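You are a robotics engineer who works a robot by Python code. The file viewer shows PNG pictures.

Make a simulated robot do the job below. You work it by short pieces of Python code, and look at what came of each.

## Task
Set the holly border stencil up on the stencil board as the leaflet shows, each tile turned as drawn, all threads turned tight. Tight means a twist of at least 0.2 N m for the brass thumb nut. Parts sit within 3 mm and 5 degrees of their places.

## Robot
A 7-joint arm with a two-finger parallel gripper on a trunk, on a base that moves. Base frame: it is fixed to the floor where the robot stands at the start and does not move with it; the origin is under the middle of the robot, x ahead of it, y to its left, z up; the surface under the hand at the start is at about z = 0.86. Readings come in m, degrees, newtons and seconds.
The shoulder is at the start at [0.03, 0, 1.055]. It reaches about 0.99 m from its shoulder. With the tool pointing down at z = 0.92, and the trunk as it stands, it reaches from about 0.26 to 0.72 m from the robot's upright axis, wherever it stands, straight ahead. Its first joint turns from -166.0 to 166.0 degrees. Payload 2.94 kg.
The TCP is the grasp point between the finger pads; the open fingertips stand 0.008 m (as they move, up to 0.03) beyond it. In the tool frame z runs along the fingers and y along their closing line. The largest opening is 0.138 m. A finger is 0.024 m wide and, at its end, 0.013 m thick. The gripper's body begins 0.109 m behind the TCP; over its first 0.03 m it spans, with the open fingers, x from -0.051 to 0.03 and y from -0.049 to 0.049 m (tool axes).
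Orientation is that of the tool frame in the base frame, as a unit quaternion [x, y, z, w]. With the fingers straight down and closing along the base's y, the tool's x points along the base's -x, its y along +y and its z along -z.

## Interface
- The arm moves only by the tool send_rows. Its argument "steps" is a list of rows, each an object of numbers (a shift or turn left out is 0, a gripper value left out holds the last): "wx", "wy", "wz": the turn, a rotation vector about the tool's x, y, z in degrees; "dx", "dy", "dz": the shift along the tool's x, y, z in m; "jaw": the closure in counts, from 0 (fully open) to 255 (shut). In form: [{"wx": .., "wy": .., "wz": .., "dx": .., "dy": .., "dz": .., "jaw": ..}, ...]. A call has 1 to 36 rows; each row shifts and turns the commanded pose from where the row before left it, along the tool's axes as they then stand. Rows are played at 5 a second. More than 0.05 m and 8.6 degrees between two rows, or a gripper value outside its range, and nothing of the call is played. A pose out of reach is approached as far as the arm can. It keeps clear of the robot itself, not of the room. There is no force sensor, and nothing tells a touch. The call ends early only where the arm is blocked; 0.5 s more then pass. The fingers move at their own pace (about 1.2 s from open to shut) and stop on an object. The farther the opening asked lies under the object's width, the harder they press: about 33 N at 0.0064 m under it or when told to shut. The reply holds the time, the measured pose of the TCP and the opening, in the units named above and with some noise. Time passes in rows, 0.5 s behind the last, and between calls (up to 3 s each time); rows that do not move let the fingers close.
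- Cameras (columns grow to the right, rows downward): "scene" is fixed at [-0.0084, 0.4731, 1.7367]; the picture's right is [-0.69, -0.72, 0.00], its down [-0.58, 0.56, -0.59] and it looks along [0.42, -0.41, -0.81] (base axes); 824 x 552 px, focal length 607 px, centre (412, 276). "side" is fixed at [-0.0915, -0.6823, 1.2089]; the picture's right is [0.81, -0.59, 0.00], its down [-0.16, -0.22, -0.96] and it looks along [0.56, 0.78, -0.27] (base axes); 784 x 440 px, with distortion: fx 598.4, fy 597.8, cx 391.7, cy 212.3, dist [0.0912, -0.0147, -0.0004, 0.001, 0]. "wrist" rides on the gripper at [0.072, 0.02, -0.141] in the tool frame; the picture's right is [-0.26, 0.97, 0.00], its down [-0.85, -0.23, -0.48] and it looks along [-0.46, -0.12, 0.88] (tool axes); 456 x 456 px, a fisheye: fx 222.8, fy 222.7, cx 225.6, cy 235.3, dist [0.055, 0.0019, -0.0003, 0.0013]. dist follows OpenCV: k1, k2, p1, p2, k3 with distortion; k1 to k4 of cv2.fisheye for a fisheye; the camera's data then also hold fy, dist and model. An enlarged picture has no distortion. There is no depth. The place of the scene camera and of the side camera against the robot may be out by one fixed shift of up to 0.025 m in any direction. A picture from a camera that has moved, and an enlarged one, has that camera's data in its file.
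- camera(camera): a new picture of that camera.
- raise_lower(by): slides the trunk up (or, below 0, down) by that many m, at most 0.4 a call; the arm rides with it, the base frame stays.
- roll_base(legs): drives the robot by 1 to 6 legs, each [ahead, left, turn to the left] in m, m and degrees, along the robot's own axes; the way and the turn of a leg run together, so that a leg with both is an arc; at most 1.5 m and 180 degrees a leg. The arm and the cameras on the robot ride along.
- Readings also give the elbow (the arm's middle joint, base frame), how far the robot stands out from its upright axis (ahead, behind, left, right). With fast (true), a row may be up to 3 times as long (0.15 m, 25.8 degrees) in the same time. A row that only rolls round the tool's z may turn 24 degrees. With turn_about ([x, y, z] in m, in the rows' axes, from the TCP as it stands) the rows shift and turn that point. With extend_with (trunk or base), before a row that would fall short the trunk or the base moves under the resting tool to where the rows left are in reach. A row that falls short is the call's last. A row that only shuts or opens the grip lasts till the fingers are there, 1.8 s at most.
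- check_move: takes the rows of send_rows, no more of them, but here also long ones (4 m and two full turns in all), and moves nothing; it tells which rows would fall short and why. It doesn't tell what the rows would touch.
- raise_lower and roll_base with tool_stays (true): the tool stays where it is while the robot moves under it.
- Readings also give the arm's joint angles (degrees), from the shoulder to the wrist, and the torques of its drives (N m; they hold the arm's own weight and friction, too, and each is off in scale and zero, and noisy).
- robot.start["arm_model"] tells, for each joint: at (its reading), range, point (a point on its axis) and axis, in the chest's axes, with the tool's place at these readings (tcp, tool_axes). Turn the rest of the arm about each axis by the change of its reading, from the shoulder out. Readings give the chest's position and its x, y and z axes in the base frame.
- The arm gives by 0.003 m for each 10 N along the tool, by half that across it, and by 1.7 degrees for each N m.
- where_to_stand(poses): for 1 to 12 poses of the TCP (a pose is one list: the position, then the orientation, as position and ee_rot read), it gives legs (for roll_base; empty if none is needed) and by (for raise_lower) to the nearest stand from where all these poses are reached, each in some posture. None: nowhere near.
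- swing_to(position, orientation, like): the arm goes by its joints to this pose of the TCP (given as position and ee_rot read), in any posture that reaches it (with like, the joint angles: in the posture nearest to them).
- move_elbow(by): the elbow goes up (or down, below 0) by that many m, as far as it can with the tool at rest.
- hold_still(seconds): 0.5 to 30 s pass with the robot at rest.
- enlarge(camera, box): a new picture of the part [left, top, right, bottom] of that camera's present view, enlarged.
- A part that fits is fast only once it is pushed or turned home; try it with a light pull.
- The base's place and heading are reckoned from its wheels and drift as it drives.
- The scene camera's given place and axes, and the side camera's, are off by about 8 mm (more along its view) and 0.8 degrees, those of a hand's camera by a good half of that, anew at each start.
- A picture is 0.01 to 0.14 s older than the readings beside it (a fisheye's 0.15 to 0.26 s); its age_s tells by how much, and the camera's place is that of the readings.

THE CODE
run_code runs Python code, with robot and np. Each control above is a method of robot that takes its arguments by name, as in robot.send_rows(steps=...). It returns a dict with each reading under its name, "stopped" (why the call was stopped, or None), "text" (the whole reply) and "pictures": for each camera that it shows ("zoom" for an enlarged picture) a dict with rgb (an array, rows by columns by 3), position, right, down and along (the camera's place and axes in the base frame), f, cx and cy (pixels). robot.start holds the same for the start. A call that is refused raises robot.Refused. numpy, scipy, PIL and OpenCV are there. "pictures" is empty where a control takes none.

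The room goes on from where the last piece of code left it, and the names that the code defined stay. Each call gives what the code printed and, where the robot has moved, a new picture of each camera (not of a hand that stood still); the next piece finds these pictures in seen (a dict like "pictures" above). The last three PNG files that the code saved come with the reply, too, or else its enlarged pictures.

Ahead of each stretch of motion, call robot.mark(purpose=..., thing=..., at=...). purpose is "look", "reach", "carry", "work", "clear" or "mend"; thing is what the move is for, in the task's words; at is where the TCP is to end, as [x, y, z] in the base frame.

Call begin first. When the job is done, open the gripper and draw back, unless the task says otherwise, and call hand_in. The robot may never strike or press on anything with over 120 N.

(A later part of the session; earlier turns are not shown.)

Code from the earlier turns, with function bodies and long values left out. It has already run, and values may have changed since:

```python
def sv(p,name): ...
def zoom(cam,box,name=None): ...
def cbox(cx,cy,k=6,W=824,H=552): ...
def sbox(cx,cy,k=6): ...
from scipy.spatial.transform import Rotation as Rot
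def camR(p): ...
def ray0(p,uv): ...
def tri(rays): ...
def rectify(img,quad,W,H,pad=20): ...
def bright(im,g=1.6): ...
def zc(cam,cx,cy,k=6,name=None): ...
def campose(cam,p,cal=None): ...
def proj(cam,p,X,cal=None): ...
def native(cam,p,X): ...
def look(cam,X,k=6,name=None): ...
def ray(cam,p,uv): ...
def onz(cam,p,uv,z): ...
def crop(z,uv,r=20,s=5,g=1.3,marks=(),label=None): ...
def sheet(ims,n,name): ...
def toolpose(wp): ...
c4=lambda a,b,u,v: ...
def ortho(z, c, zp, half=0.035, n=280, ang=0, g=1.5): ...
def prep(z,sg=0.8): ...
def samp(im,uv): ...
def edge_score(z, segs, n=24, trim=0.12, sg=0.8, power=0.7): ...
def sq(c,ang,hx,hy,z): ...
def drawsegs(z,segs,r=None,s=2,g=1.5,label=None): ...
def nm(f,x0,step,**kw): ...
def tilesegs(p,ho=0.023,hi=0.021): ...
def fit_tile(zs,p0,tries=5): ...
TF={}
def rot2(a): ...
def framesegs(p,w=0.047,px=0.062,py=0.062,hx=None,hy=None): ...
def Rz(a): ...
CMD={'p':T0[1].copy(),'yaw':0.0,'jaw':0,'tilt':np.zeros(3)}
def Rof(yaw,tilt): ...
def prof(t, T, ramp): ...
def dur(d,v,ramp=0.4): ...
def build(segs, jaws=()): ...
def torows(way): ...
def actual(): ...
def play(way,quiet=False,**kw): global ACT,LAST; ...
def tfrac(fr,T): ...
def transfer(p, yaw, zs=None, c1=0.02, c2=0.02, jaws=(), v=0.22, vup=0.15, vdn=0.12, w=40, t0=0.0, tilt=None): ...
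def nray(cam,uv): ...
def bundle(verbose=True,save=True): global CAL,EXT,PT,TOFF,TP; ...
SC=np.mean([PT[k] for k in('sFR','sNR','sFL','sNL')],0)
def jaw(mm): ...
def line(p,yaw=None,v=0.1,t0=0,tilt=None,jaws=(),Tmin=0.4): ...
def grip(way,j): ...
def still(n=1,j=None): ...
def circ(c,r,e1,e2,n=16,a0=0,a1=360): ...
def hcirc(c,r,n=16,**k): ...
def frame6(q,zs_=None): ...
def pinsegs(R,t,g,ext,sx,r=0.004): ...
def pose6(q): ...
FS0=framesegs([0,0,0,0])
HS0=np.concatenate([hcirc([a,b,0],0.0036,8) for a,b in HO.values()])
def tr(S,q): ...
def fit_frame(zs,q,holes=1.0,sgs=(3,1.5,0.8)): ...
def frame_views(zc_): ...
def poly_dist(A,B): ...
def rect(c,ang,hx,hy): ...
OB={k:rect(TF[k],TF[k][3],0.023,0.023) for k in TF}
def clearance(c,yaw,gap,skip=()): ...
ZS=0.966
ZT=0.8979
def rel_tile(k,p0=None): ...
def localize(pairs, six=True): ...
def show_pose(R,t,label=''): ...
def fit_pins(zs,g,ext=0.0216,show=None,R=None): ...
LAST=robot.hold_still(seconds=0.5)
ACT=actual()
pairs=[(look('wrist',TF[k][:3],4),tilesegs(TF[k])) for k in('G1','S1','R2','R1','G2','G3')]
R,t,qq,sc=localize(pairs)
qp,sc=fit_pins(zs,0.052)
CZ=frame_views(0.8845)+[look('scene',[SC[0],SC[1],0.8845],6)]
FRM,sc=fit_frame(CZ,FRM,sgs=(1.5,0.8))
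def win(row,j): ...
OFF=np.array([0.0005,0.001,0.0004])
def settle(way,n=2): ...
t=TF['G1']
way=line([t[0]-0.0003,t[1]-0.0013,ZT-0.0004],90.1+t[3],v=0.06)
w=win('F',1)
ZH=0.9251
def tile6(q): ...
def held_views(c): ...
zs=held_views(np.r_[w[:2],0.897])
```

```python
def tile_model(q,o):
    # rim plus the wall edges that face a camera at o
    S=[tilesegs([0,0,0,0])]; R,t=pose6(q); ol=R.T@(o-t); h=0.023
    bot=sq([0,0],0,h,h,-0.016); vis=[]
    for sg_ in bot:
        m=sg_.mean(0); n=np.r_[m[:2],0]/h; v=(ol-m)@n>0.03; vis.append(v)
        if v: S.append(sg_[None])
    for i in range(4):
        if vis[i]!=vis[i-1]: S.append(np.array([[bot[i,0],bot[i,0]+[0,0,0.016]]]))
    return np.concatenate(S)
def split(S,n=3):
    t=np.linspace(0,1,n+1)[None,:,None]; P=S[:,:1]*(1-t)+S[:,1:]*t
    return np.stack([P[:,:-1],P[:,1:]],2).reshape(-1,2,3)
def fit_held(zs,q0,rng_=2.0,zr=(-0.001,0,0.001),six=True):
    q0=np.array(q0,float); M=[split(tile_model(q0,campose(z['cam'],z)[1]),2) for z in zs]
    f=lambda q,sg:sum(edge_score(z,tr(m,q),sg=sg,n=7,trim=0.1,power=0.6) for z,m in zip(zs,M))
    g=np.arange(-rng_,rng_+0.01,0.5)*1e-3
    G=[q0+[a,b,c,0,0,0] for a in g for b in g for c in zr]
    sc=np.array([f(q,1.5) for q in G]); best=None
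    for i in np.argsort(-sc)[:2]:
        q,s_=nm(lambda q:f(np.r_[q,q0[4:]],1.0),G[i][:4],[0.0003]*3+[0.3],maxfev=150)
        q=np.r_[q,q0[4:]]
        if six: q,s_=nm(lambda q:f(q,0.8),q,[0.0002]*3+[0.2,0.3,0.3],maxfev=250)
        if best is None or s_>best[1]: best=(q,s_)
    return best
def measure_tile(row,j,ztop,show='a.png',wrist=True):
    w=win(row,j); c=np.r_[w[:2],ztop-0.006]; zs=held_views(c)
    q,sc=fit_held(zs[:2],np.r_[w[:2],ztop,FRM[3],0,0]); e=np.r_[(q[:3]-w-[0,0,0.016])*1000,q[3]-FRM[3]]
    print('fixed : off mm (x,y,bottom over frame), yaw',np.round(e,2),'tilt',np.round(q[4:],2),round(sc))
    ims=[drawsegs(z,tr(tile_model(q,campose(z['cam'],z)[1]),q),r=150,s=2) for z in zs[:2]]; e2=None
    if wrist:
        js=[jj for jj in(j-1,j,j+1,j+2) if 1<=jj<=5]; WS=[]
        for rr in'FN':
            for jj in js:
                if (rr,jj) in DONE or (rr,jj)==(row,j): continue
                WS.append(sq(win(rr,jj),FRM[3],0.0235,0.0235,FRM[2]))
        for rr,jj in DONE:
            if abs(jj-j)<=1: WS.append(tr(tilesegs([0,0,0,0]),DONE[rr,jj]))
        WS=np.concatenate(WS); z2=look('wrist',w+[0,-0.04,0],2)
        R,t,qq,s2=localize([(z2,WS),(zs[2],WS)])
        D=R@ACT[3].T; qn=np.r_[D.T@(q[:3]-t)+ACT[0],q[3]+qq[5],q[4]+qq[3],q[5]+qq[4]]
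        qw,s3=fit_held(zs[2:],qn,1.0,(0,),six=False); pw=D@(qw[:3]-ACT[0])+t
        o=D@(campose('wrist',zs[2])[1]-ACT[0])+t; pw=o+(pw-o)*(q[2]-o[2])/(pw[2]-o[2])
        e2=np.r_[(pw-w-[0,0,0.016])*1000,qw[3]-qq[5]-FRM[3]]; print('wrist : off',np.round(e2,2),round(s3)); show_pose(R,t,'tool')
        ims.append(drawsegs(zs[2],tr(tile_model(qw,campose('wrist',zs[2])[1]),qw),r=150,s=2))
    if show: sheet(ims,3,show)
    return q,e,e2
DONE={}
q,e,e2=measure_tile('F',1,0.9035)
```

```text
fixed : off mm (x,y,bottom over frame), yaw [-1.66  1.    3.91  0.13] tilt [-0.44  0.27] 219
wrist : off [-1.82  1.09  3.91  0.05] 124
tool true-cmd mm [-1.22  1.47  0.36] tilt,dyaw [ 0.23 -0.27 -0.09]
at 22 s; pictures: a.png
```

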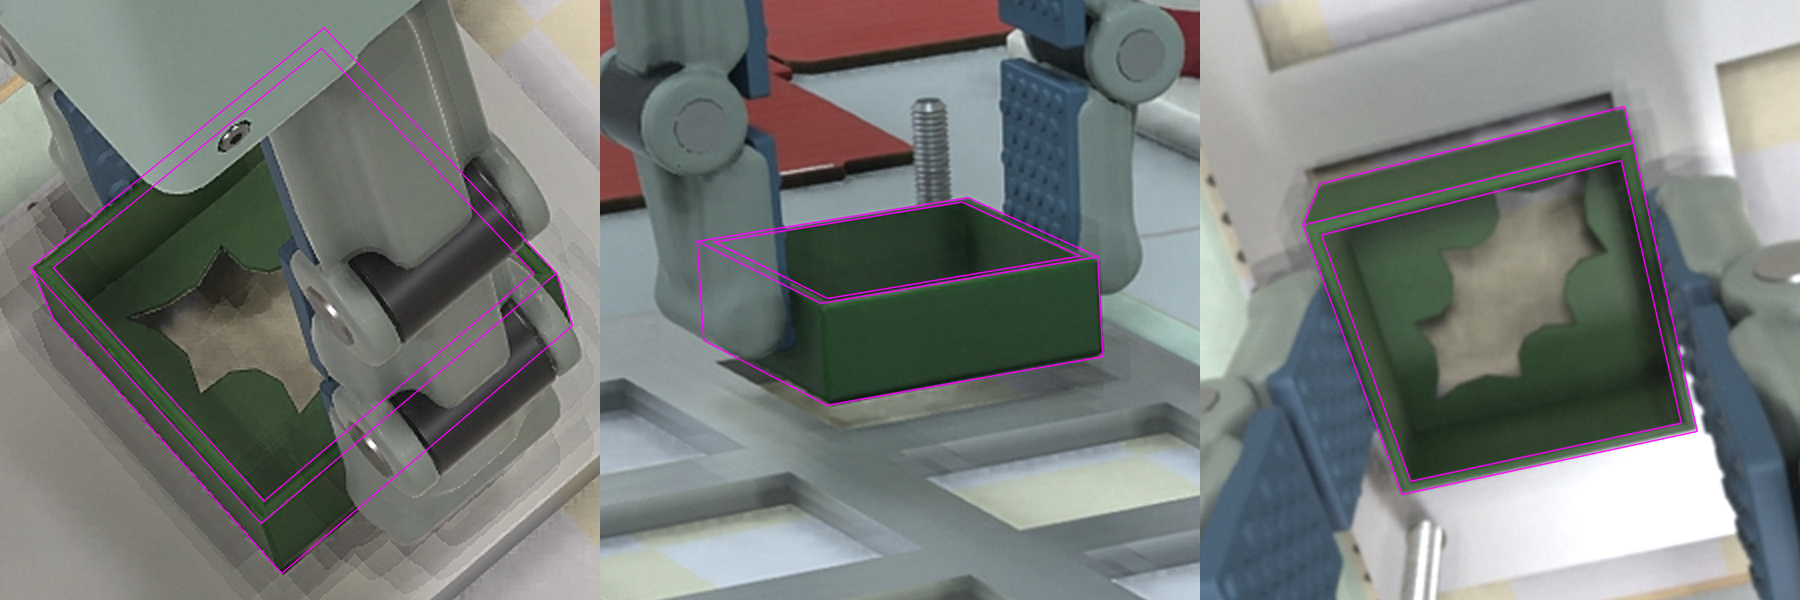

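```python
r=play(settle(line(CMD['p']+[0.00175,-0.00105,-0.0029],CMD['yaw']-0.1,v=0.03),1))
q,e,e2=measure_tile('F',1,0.9014)
```

```text
t 22.6 cmd [0.3716 0.3419 0.9218] 89.92 act-cmd mm [-0.04  0.75 -0.22] dyaw 0.01 tilt [ 0.31 -0.22] gap 0.046 
   q [-20.2, 27.0, 31.9, 101.9, -16.9, 55.5, -31.0] tq [0.34, -14.29, 2.6, -6.99, 0.04, 0.04, -0.05] chest 1.0547
fixed : off mm (x,y,bottom over frame), yaw [ 0.58 -0.56  0.98  0.12] tilt [-0.14  0.07] 207
wrist : off [ 0.2   0.01  0.98 -0.17] 115
tool true-cmd mm [-0.21  1.86  0.54] tilt,dyaw [-0.03  0.12  0.03]
at 23 s; pictures: scene, wrist, side, a.png
```

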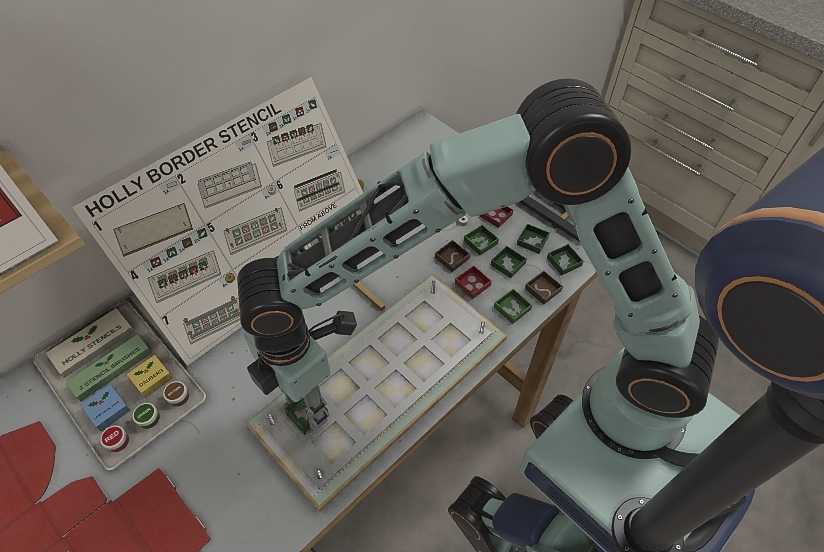

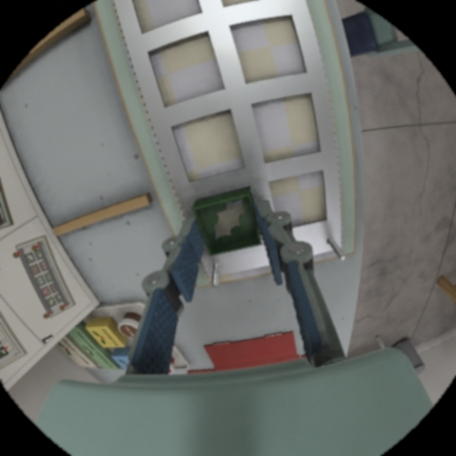

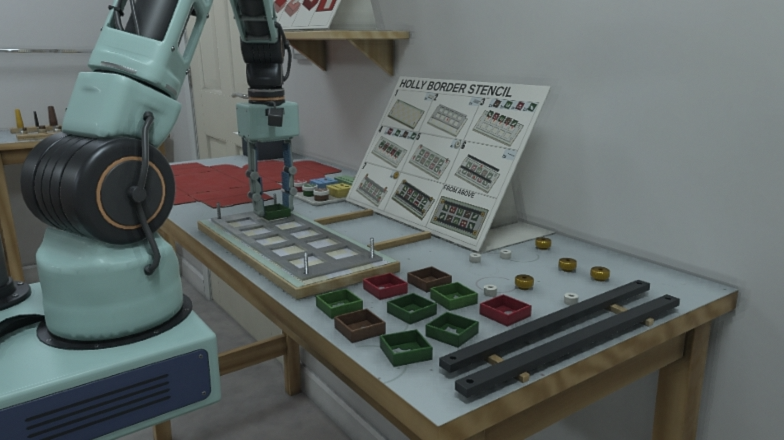

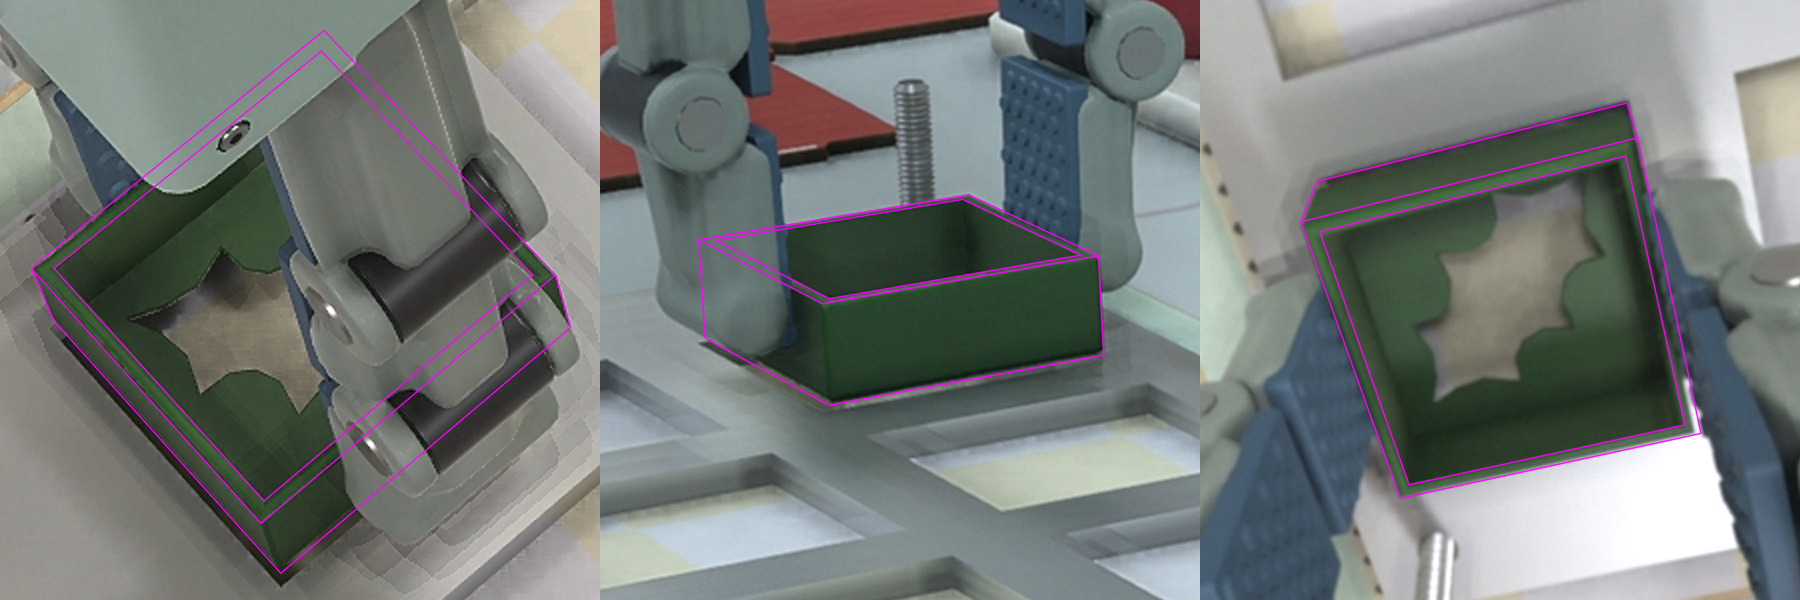

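```python
r=play(settle(build([([-0.00035,0.0003,0],0,0,0.3),([0,0,-0.0058],0,0.1,0.9)]),1))
q,e,e2=measure_tile('F',1,0.8956)
```

```text
t 23.9 cmd [0.3712 0.3422 0.916 ] 89.92 act-cmd mm [-1.27 -0.23 -1.47] dyaw 0.06 tilt [ 0.23 -0.09] gap 0.046 
   q [-20.4, 27.5, 31.7, 102.3, -17.3, 54.7, -30.7] tq [0.5, -14.01, 2.58, -7.02, 0.07, 0.0, -0.11] chest 1.0547
fixed : off mm (x,y,bottom over frame), yaw [ 0.42 -0.5  -4.61  0.19] tilt [0.18 0.25] 208
wrist : off [ 0.23 -0.49 -4.61 -0.54] 105
tool true-cmd mm [-0.31  0.75  0.91] tilt,dyaw [ 0.08 -0.16  0.02]
at 24 s; pictures: scene, wrist, side, a.png
```

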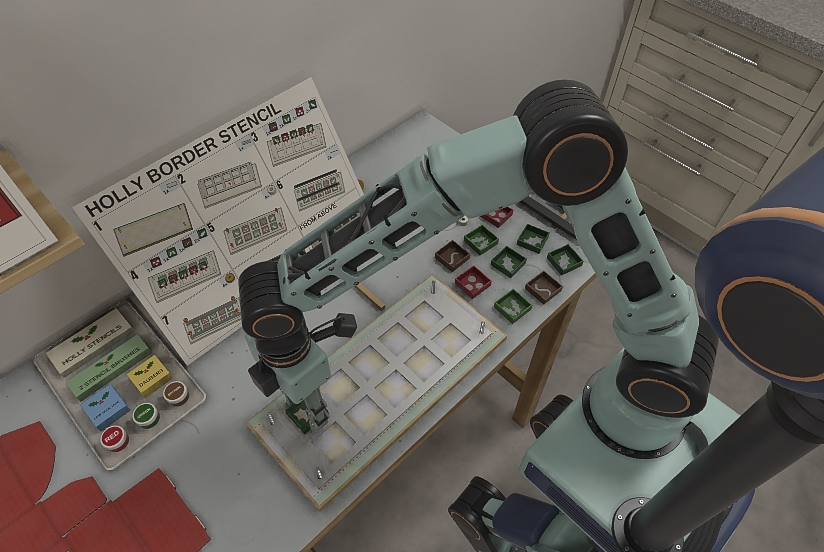

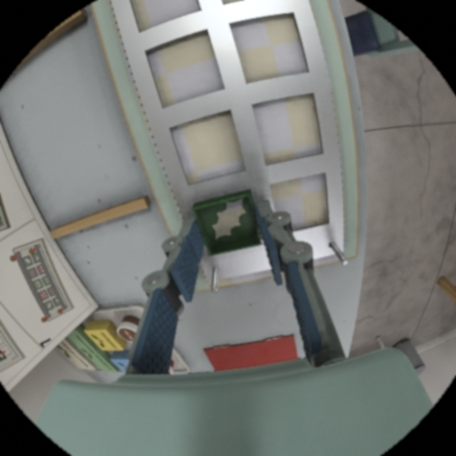

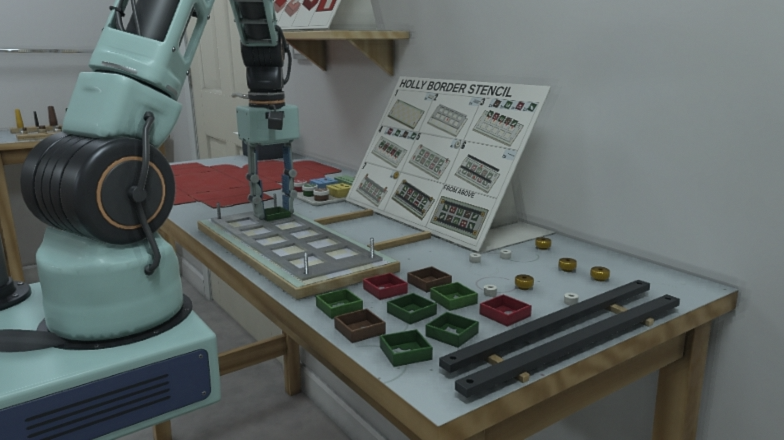

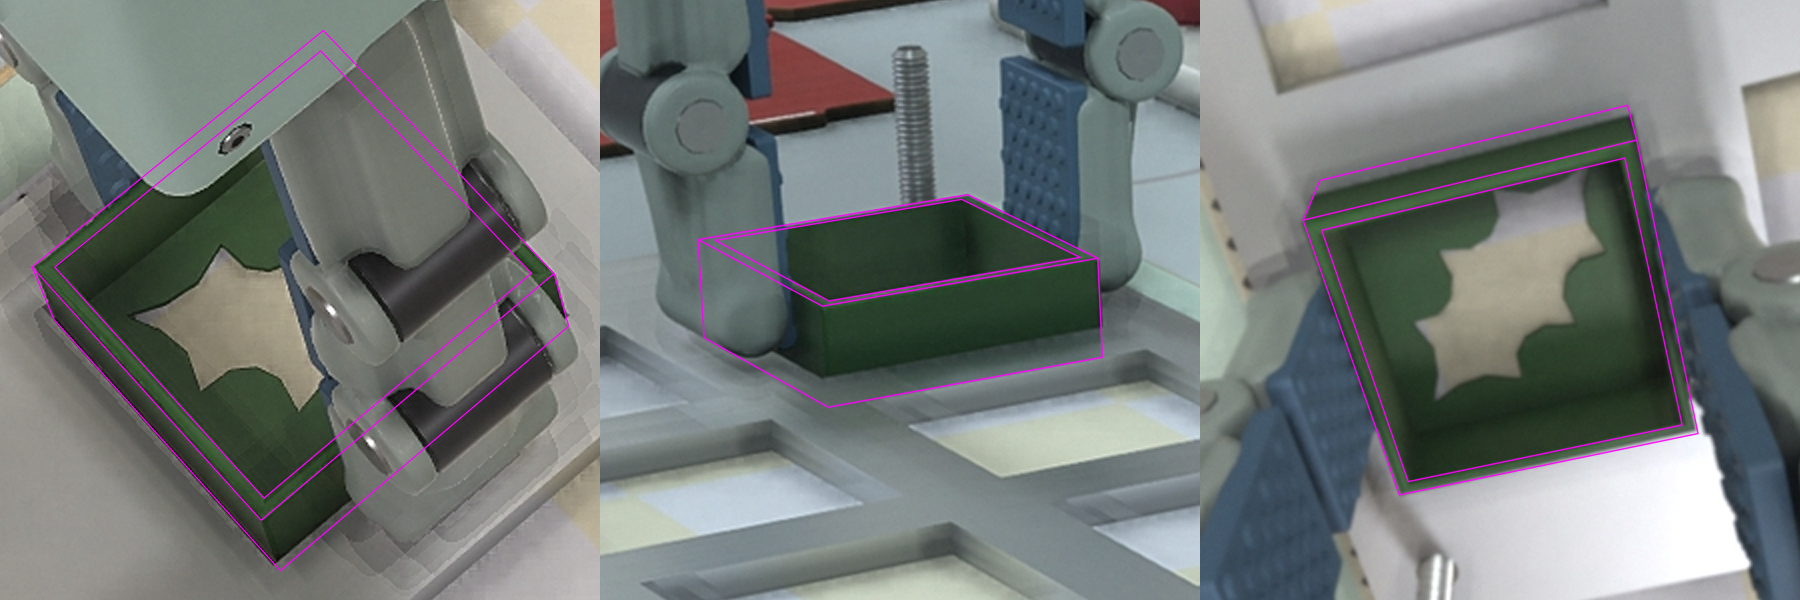

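```python
def off(p): return np.array([0.0004-0.0035*p[1],0.0035*p[0]-0.0001,0.0004])
def fl(p): return [round(float(v),4) for v in p]
NAME={'G':'holly leaf tile','R':'berry tile','S':'holly sprig tile','B':'stem tile'}
def release(thing,mm):
    robot.mark(purpose='clear',thing=thing,at=fl(CMD['p']+[0,0,0.02]))
    return play(still(1,jaw(mm)),quiet=True)
def pick_tile(k,yaw,gap=52,bias=(0,0),c1=0.02):
    t=TF[k]; p=np.array([t[0]+bias[0],t[1]+bias[1],ZT])
    robot.mark(purpose='reach',thing=NAME[k[0]],at=fl(p))
    way=transfer(p-off(p),yaw+0.1+t[3],zs=0.96,c1=c1,c2=0.028,vdn=0.1,jaws=[(-0.001,jaw(gap))])
    r=play(grip(settle(way,1),jaw(42))); OB.pop(k,None); return r
def carry_tile(k,row,j,yaw,extra=(0,0)):
    w=win(row,j); p=np.r_[w[:2]+extra,0.9236]
    robot.mark(purpose='carry',thing=NAME[k[0]],at=fl([w[0],w[1],0.917]))
    r=play(settle(transfer(p-off(p),yaw+0.0+FRM[3],zs=ZS,c1=0.025,c2=0.025,vdn=0.1)))
    return measure_tile(row,j,0.9025)
DONE['F',1]=q.copy(); DONE['F',1][2]=0.8955
release(NAME['G'],52)
pick_tile('R2',90)
assert abs(LAST['finger_gap']-0.046)<0.0015
q,e,e2=carry_tile('R2','F',2,90)
```

```text
t 29.0 cmd [ 0.4468 -0.1789  0.8975] 94.45 act-cmd mm [-1.06  0.64 -0.11] dyaw -0.21 tilt [ 0.21 -0.49] gap 0.0462 
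   q [34.7, 22.4, 13.6, 109.8, -6.4, 48.3, -112.1] tq [0.45, -13.62, 0.95, -6.91, 0.04, -0.09, -0.08] chest 1.0547
t 32.9 cmd [0.3708 0.2808 0.9232] 89.92 act-cmd mm [ 0.   -0.17 -0.05] dyaw 0.06 tilt [-0.08 -0.16] gap 0.0462 
   q [-12.2, 21.1, 33.0, 110.3, -14.5, 52.5, -37.7] tq [0.38, -12.49, 2.16, -6.88, 0.07, 0.02, -0.1] chest 1.0547
fixed : off mm (x,y,bottom over frame), yaw [ 0.76 -0.33  1.97 -0.04] tilt [-0.79  0.21] 193
wrist : off [ 0.47 -0.39  1.97 -0.45] 123
tool true-cmd mm [0.8  0.79 0.8 ] tilt,dyaw [-0.08  0.09  0.02]
at 33 s; pictures: scene, wrist, side, a.png
```

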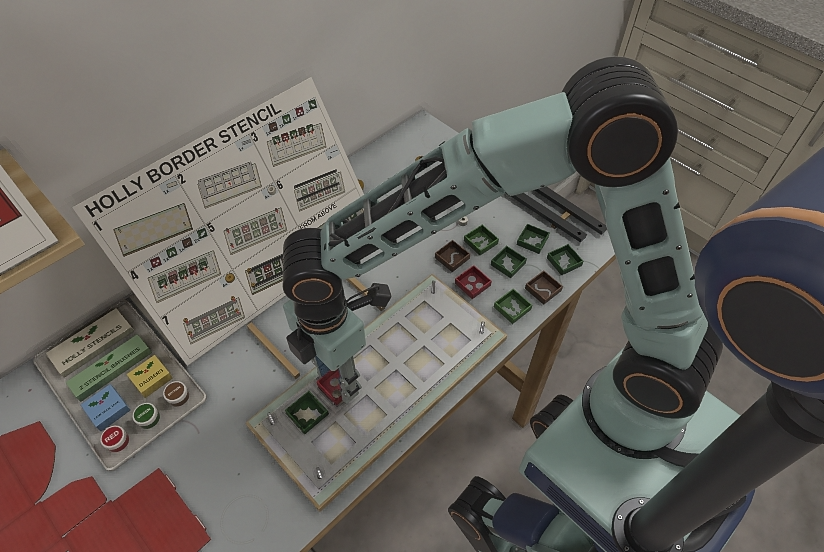

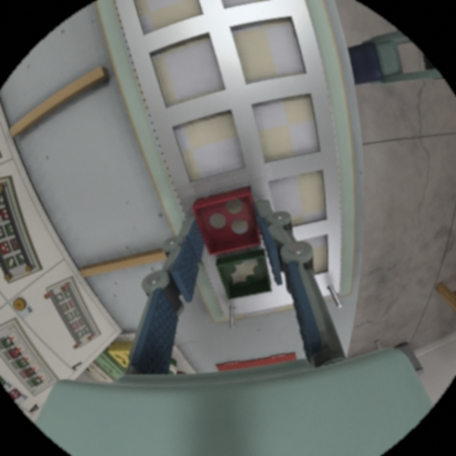

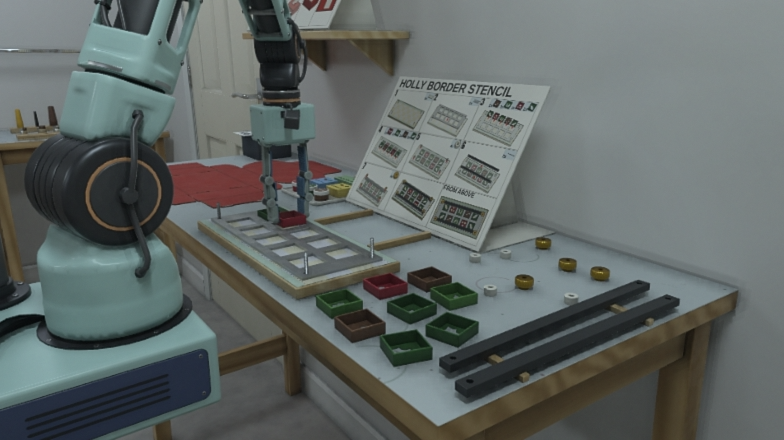

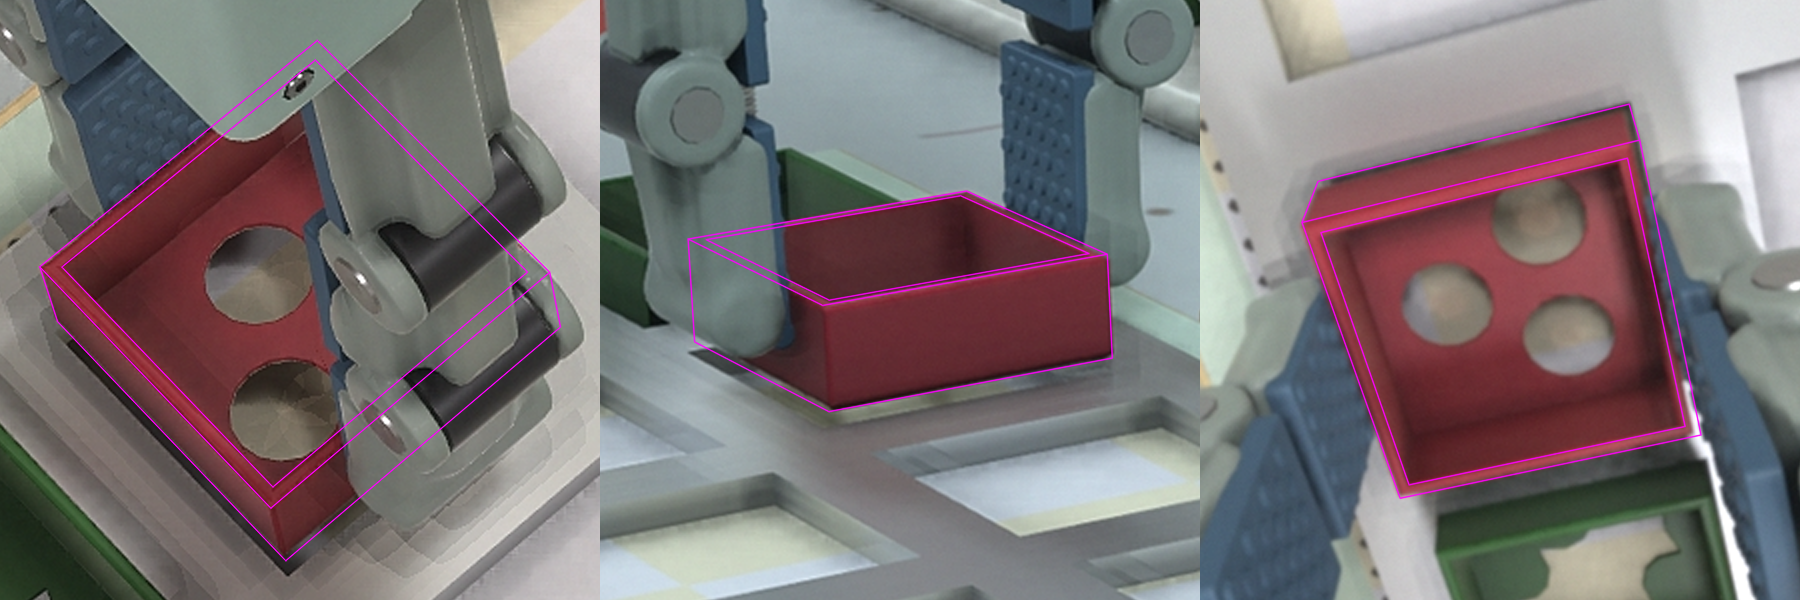

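```python
def bottom_off(q,e,e2=None):
    b=(pose6(q)[0]@[0,0,-16.0])[:2]; o=e[:2] if e2 is None else 0.7*e[:2]+0.3*e2[:2]
    return o+0.7*b
def insert(row,j,q,e,e2):
    o=bottom_off(q,e,e2); print('correct',-o)
    r=play(settle(build([(np.r_[-o*1e-3,0],-e[3]*0.7,0,0.4),([0,0,-(e[2]+5.0)*1e-3],0,0.2,1.0)]),1))
    q,e,e2=measure_tile(row,j,0.8956,wrist=False)
    ok=e[2]<-4.2 and max(abs(q[4]),abs(q[5]))<1.5
    if ok: DONE[row,j]=np.r_[q[:2],0.8955,q[3],0,0]
    print('seated' if ok else 'NOT SEATED'); return ok,q,e
ok,q,e=insert('F',2,q,e,e2)
```

```text
correct [-0.6298  0.5037]
t 34.4 cmd [0.3702 0.2813 0.9162] 89.94 act-cmd mm [0.27 0.8  1.25] dyaw 0.09 tilt [ 0.06 -0.28] gap 0.0462 
   q [-12.5, 21.7, 32.8, 110.8, -15.0, 51.6, -37.2] tq [0.54, -12.32, 2.15, -6.95, 0.07, 0.06, -0.09] chest 1.0547
fixed : off mm (x,y,bottom over frame), yaw [-0.1   0.48 -4.82 -0.13] tilt [-0.02  0.58] 171
seated
at 34 s; pictures: scene, wrist, side, a.png
```

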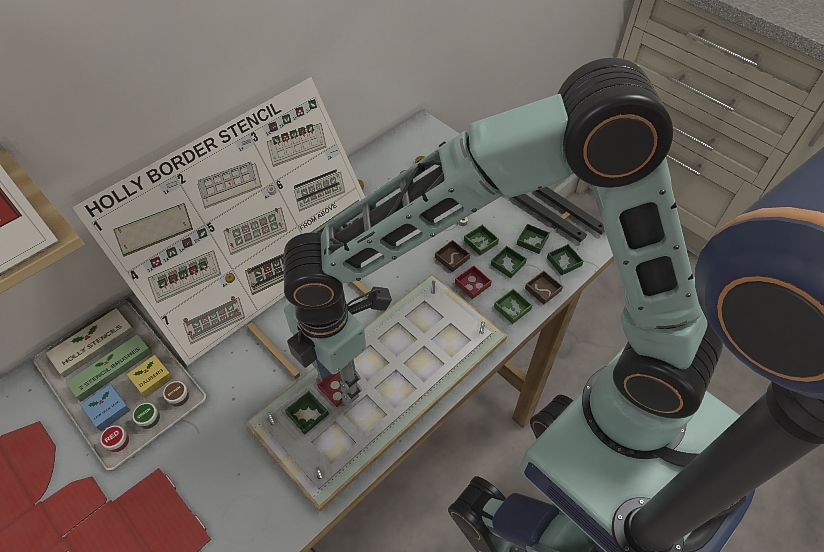

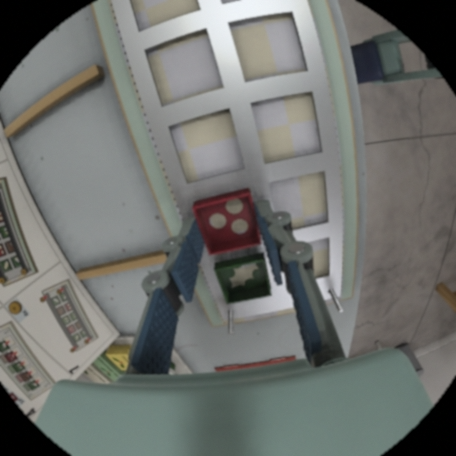

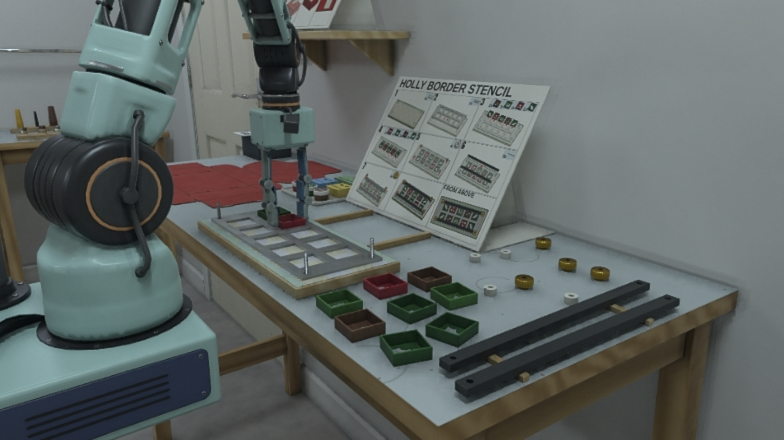

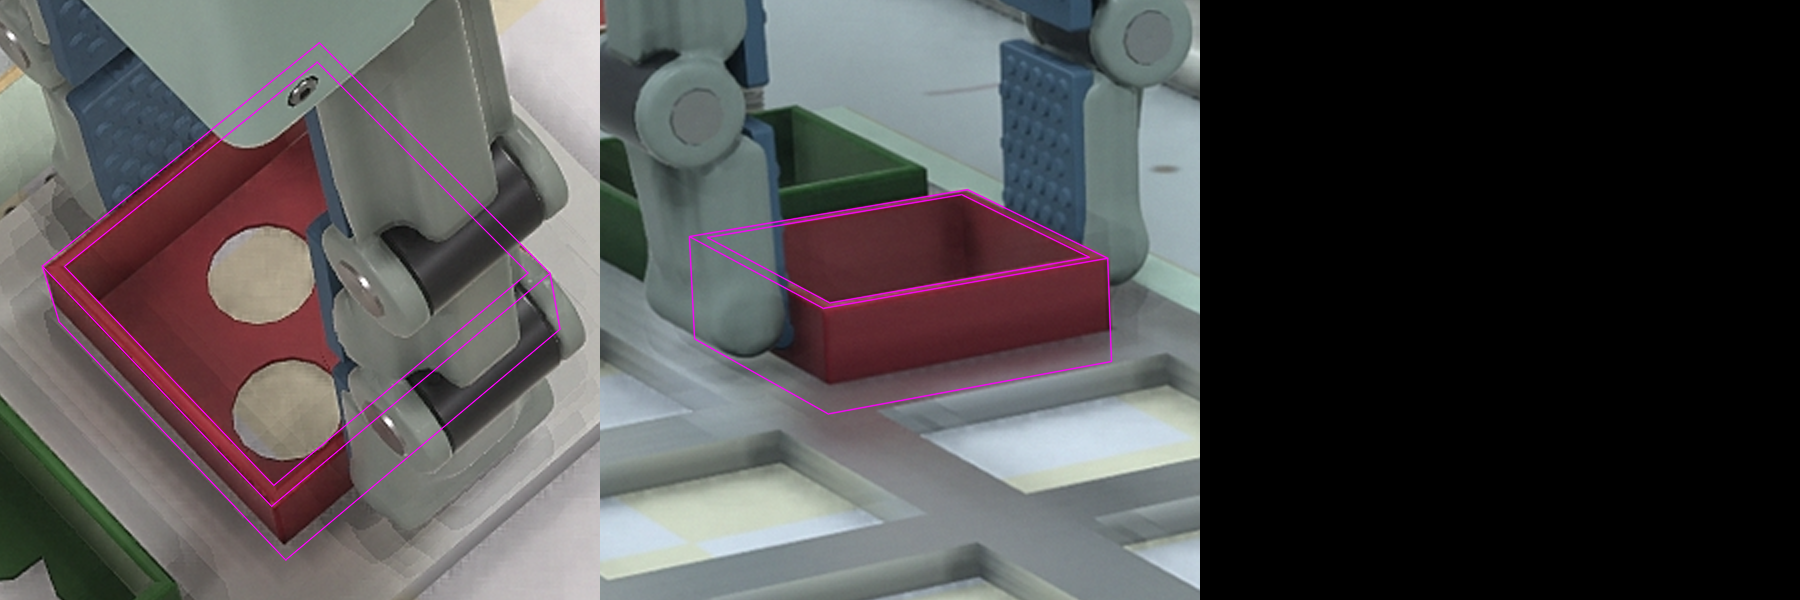

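```python
def refit_frame():
    global FRM
    CZ=frame_views(0.8845)+[look('scene',[SC[0],SC[1],0.8845],6)]
    keep=[i*20+j*4+e_ for i,rr in enumerate('NF') for j in range(5) for e_ in range(4) if (rr,5-j) not in DONE]
    S=np.concatenate([FS0[keep],split(sq([0,0],0,0.068,0.182,0),4)])
    q=FRM[[0,1,3]]
    full=lambda q:np.array([q[0],q[1],FRM[2],q[2],0,0])
    for sg in(1.5,0.8): q,sc=nm(lambda q:sum(edge_score(z,tr(S,full(q)),sg=sg,n=10)+0.5*edge_score(z,tr(HS0,full(q)),sg=sg,n=2,trim=0.25) for z in CZ),q,[0.0003,0.0003,0.05],maxfev=120)
    print('frame moved',np.round((full(q)-FRM)[[0,1,3]]*[1000,1000,1],2)); FRM=full(q)
def chk(way):
    t=robot.check_move(steps=torows(way[:36]))['text']
    if 'every row is in reach' not in t: print(t); raise RuntimeError('reach')
def pick_tile(k,yaw,gap=52,bias=(0,0),c1=0.02):
    t=TF[k]; p=np.array([t[0]+bias[0],t[1]+bias[1],ZT])
    way=transfer(p-off(p),yaw+0.1+t[3],zs=0.96,c1=c1,c2=0.028,vdn=0.1,jaws=[(-0.001,jaw(gap))]); chk(way)
    robot.mark(purpose='reach',thing=NAME[k[0]],at=fl(p))
    r=play(grip(settle(way,1),jaw(42))); OB.pop(k,None)
    assert abs(LAST['finger_gap']-0.046)<0.0015
    refit_frame(); return r
release(NAME['R'],52)
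pick_tile('S2',90)
q,e,e2=carry_tile('S2','F',3,90)
```

```text
t 40.0 cmd [ 0.2853 -0.0368  0.8975] 86.4 act-cmd mm [-1.5   0.39  2.01] dyaw 0.22 tilt [-0.07 -0.25] gap 0.0461 
   q [96.9, 38.3, 104.8, 144.9, -46.2, 56.4, -45.1] tq [0.85, -4.55, 4.7, -5.18, 0.0, -0.07, -0.05] chest 1.0544
frame moved [ 0.04 -0.02  0.01]
t 43.0 cmd [0.3706 0.2187 0.9232] 89.92 act-cmd mm [-1.44  0.83  0.19] dyaw 0.23 tilt [-0.08 -0.24] gap 0.0461 
   q [23.9, 28.8, 69.9, 117.5, -33.2, 56.4, -26.9] tq [0.43, -8.89, 4.61, -6.61, 0.05, 0.05, -0.08] chest 1.0543
fixed : off mm (x,y,bottom over frame), yaw [-0.64  0.45  0.67 -0.01] tilt [-0.54  0.02] 182
wrist : off [-0.46  0.53  0.67 -0.05] 102
tool true-cmd mm [-0.76  1.97  0.59] tilt,dyaw [-0.24 -0.27 -0.06]
at 43 s; pictures: scene, wrist, side, a.png
```

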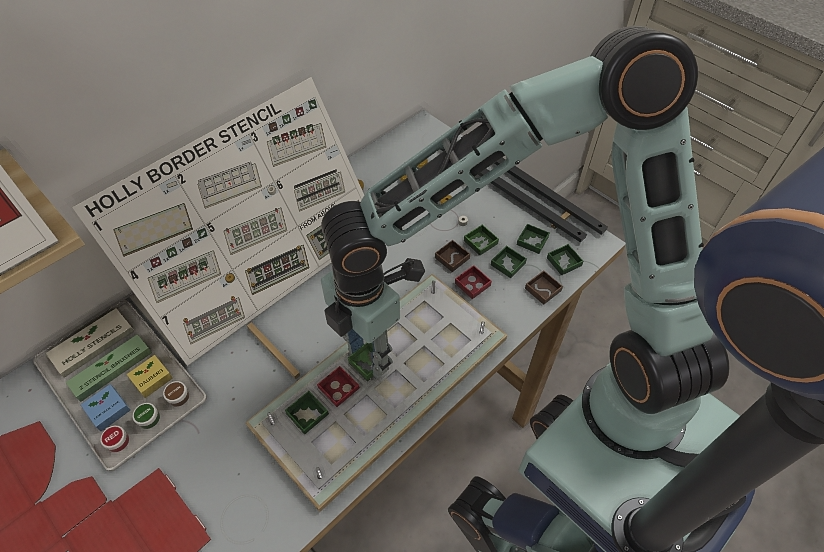

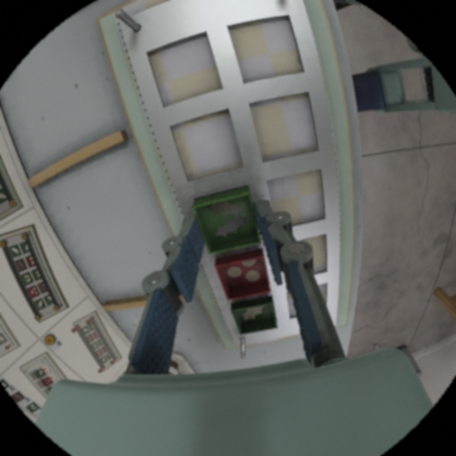

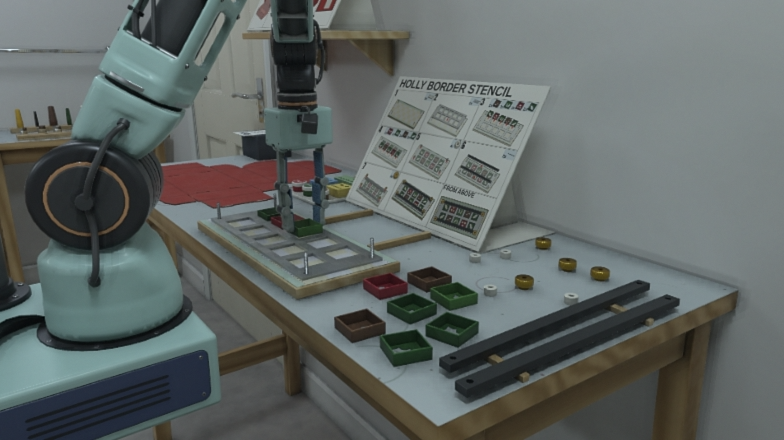

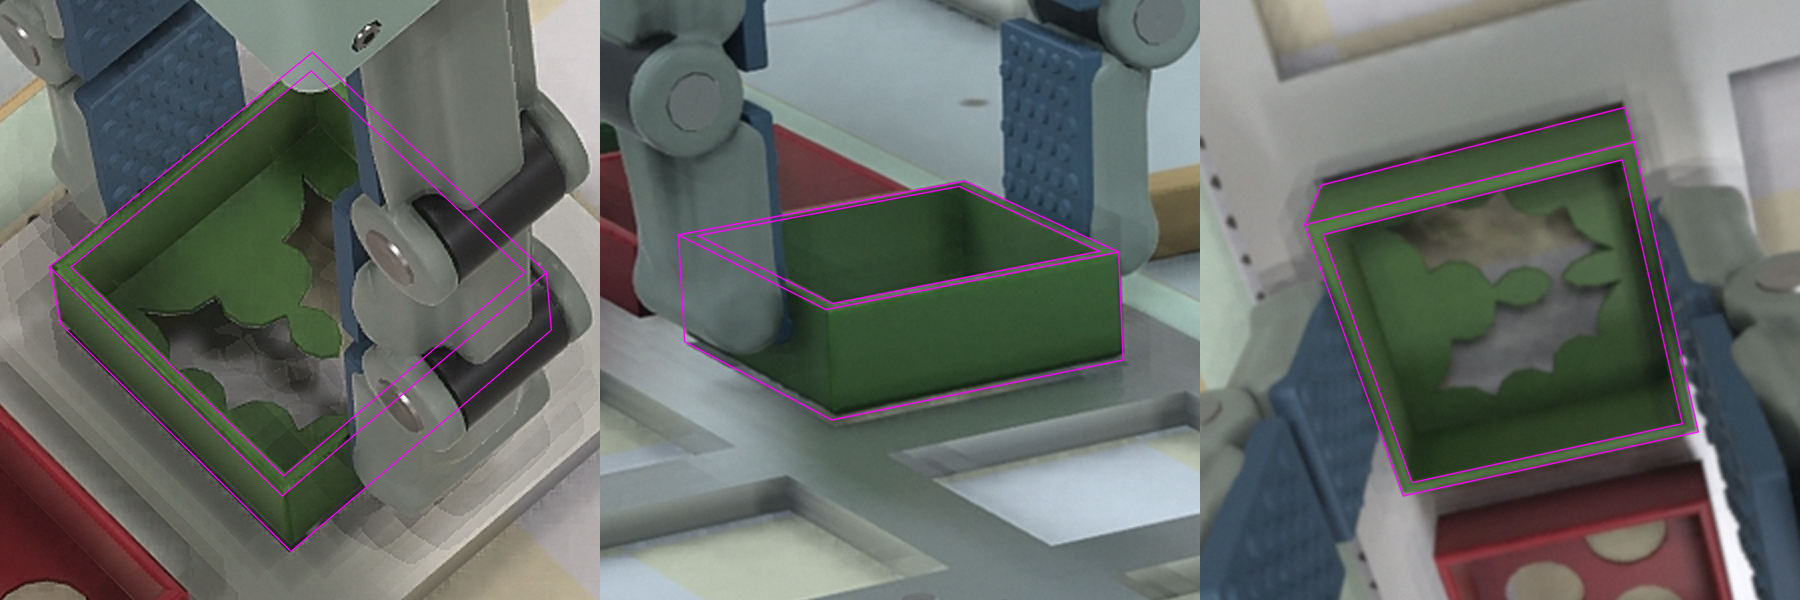

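```python
ok,q,e=insert('F',3,q,e,e2)
if ok:
    release(NAME['S'],52)
    pick_tile('B1',90,bias=(0.0005,0))
    q,e,e2=carry_tile('B1','F',4,90)
```

```text
correct [ 0.5877 -0.3713]
t 44.5 cmd [0.3711 0.2184 0.9175] 89.93 act-cmd mm [-0.62  0.65  0.82] dyaw 0.24 tilt [-0.02 -0.22] gap 0.0461 
   q [23.3, 29.4, 69.0, 117.7, -33.9, 55.8, -26.6] tq [0.24, -9.44, 4.55, -6.35, 0.0, 0.02, -0.1] chest 1.0543
fixed : off mm (x,y,bottom over frame), yaw [ 0.86 -0.6  -4.38  0.39] tilt [-0.22 -0.01] 177
seated
t 48.8 cmd [ 0.4345 -0.0419  0.8975] 89.4 act-cmd mm [-0.39  0.76  1.4 ] dyaw 0.11 tilt [ 0.02 -0.5 ] gap 0.046 
   q [62.7, 35.1, 71.3, 119.1, -41.2, 55.6, -58.8] tq [0.08, -9.43, 5.04, -5.89, 0.08, 0.06, -0.11] chest 1.0554
frame moved [ 0.66 -0.12  0.11]
t 51.4 cmd [0.371  0.1567 0.9232] 90.04 act-cmd mm [-1.76  1.27  0.27] dyaw -0.03 tilt [ 0.02 -0.12] gap 0.046 
   q [38.0, 24.8, 74.1, 122.9, -30.1, 53.7, -36.6] tq [0.76, -7.89, 4.14, -6.41, 0.13, 0.07, -0.11] chest 1.0553
fixed : off mm (x,y,bottom over frame), yaw [-0.46  0.85  2.09 -0.22] tilt [-0.27  0.63] 183
wrist : off [-0.19  0.64  2.09 -0.04] 112
tool true-cmd mm [0.01 2.16 0.58] tilt,dyaw [-0.25  0.34  0.03]
at 51 s; pictures: scene, wrist, side, a.png
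```

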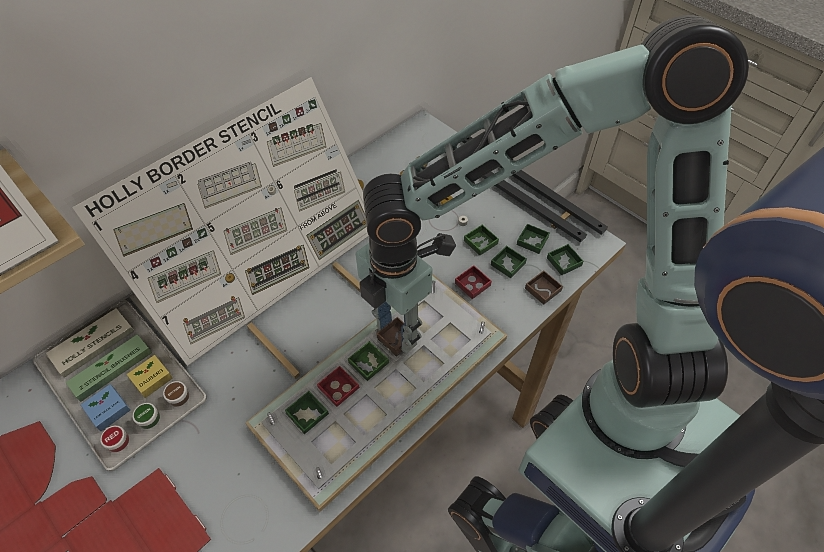

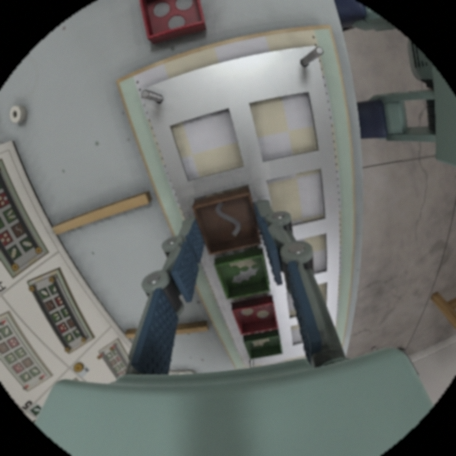

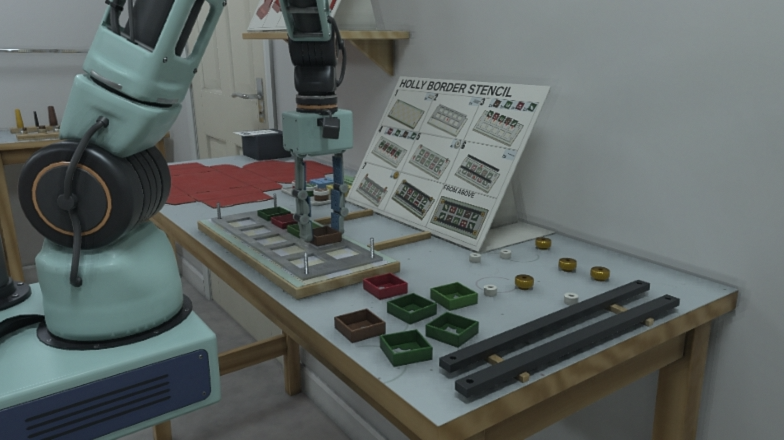

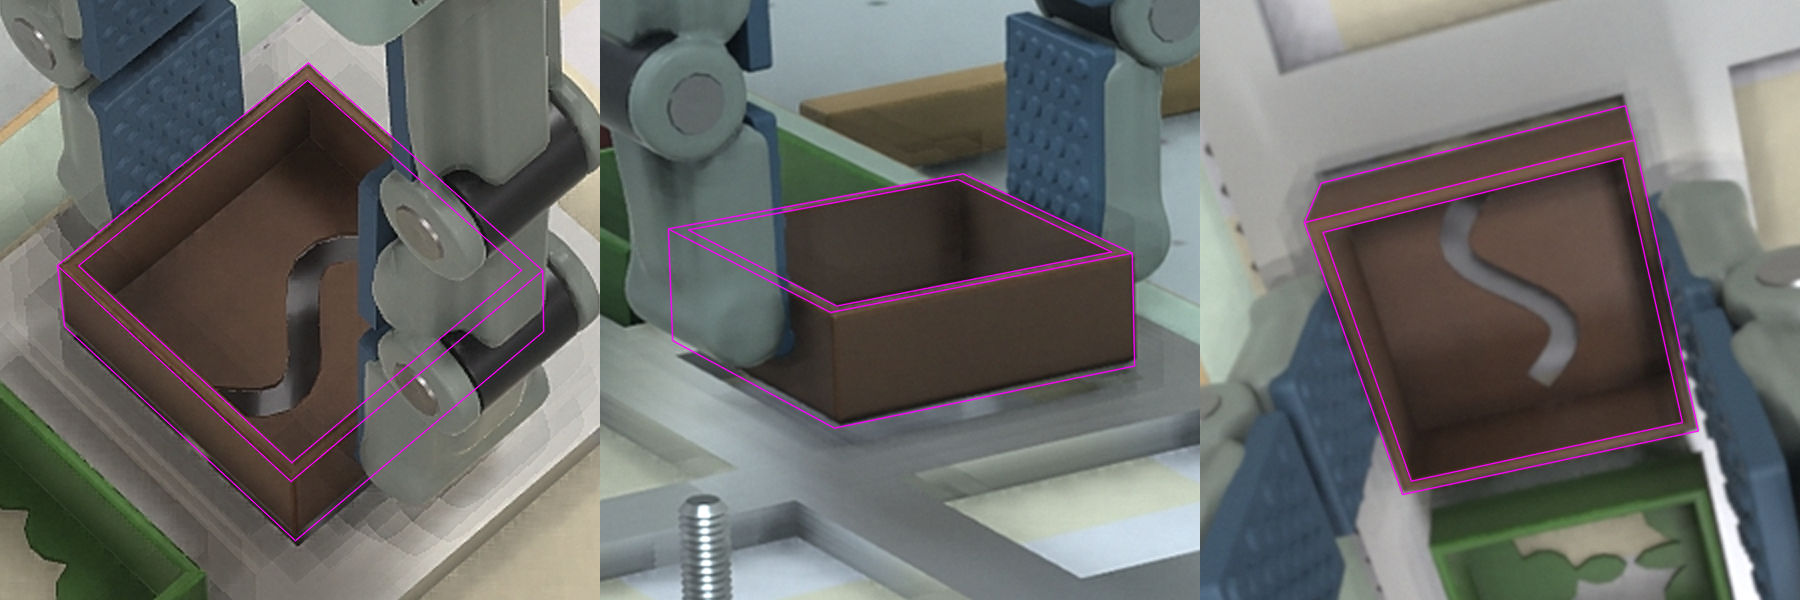

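```python
def insert(row,j,q,e,e2,gain=0.6):
    o=bottom_off(q,e,e2); o=np.sign(o)*np.maximum(gain*abs(o),abs(o)-0.4); print('correct',-o)
    r=play(settle(build([(np.r_[-o*1e-3,0],-e[3]*0.5,0,0.4),([0,0,-(e[2]+5.1)*1e-3],0,0.2,1.0)]),1))
    q,e,e2=measure_tile(row,j,0.8956,wrist=False,show='b.png')
    ok=e[2]<-4.2 and max(abs(q[4]),abs(q[5]))<1.5
    if ok: DONE[row,j]=np.r_[q[:2],0.8955,q[3],0,0]
    print('seated' if ok else 'NOT SEATED'); return ok,q,e
ok,q,e=insert('F',4,q,e,e2)
if ok:
    release(NAME['B'],52)
    pick_tile('G2',90)
    q,e,e2=carry_tile('G2','F',5,90)
```

```text
correct [ 0.302  -0.4405]
t 52.9 cmd [0.3713 0.1562 0.916 ] 90.15 act-cmd mm [-0.57  0.66  0.75] dyaw -0.17 tilt [ 0.04 -0.02] gap 0.046 
   q [36.9, 25.5, 72.8, 123.4, -31.1, 52.9, -35.9] tq [0.49, -7.75, 4.11, -6.27, 0.07, 0.01, -0.1] chest 1.0553
fixed : off mm (x,y,bottom over frame), yaw [-0.08 -0.4  -4.67  0.49] tilt [0.13 0.76] 182
seated
t 56.8 cmd [ 0.3531 -0.1049  0.8975] 94.41 act-cmd mm [-0.28  0.16 -0.69] dyaw 0.13 tilt [ 0.05 -0.16] gap 0.046 
   q [89.2, 36.2, 86.4, 131.0, -45.2, 56.0, -68.8] tq [0.09, -7.12, 5.11, -5.54, -0.01, -0.05, -0.06] chest 1.055
frame moved [0.01 0.01 0.  ]
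t 59.5 cmd [0.3709 0.0947 0.9232] 90.04 act-cmd mm [0.21 1.5  0.44] dyaw 0.1 tilt [-0.06 -0.35] gap 0.046 
   q [53.6, 23.0, 79.9, 127.0, -29.3, 52.3, -46.0] tq [0.45, -6.25, 3.76, -6.56, 0.1, 0.06, -0.1] chest 1.055
fixed : off mm (x,y,bottom over frame), yaw [-0.03 -0.28  1.93 -0.11] tilt [-0.12  0.3 ] 193
wrist : off [ 0.02 -0.47  1.93 -0.41] 110
tool true-cmd mm [0.36 1.57 0.2 ] tilt,dyaw [-0.03 -0.18  0.23]
at 60 s; pictures: scene, wrist, side, b.png, a.png
```

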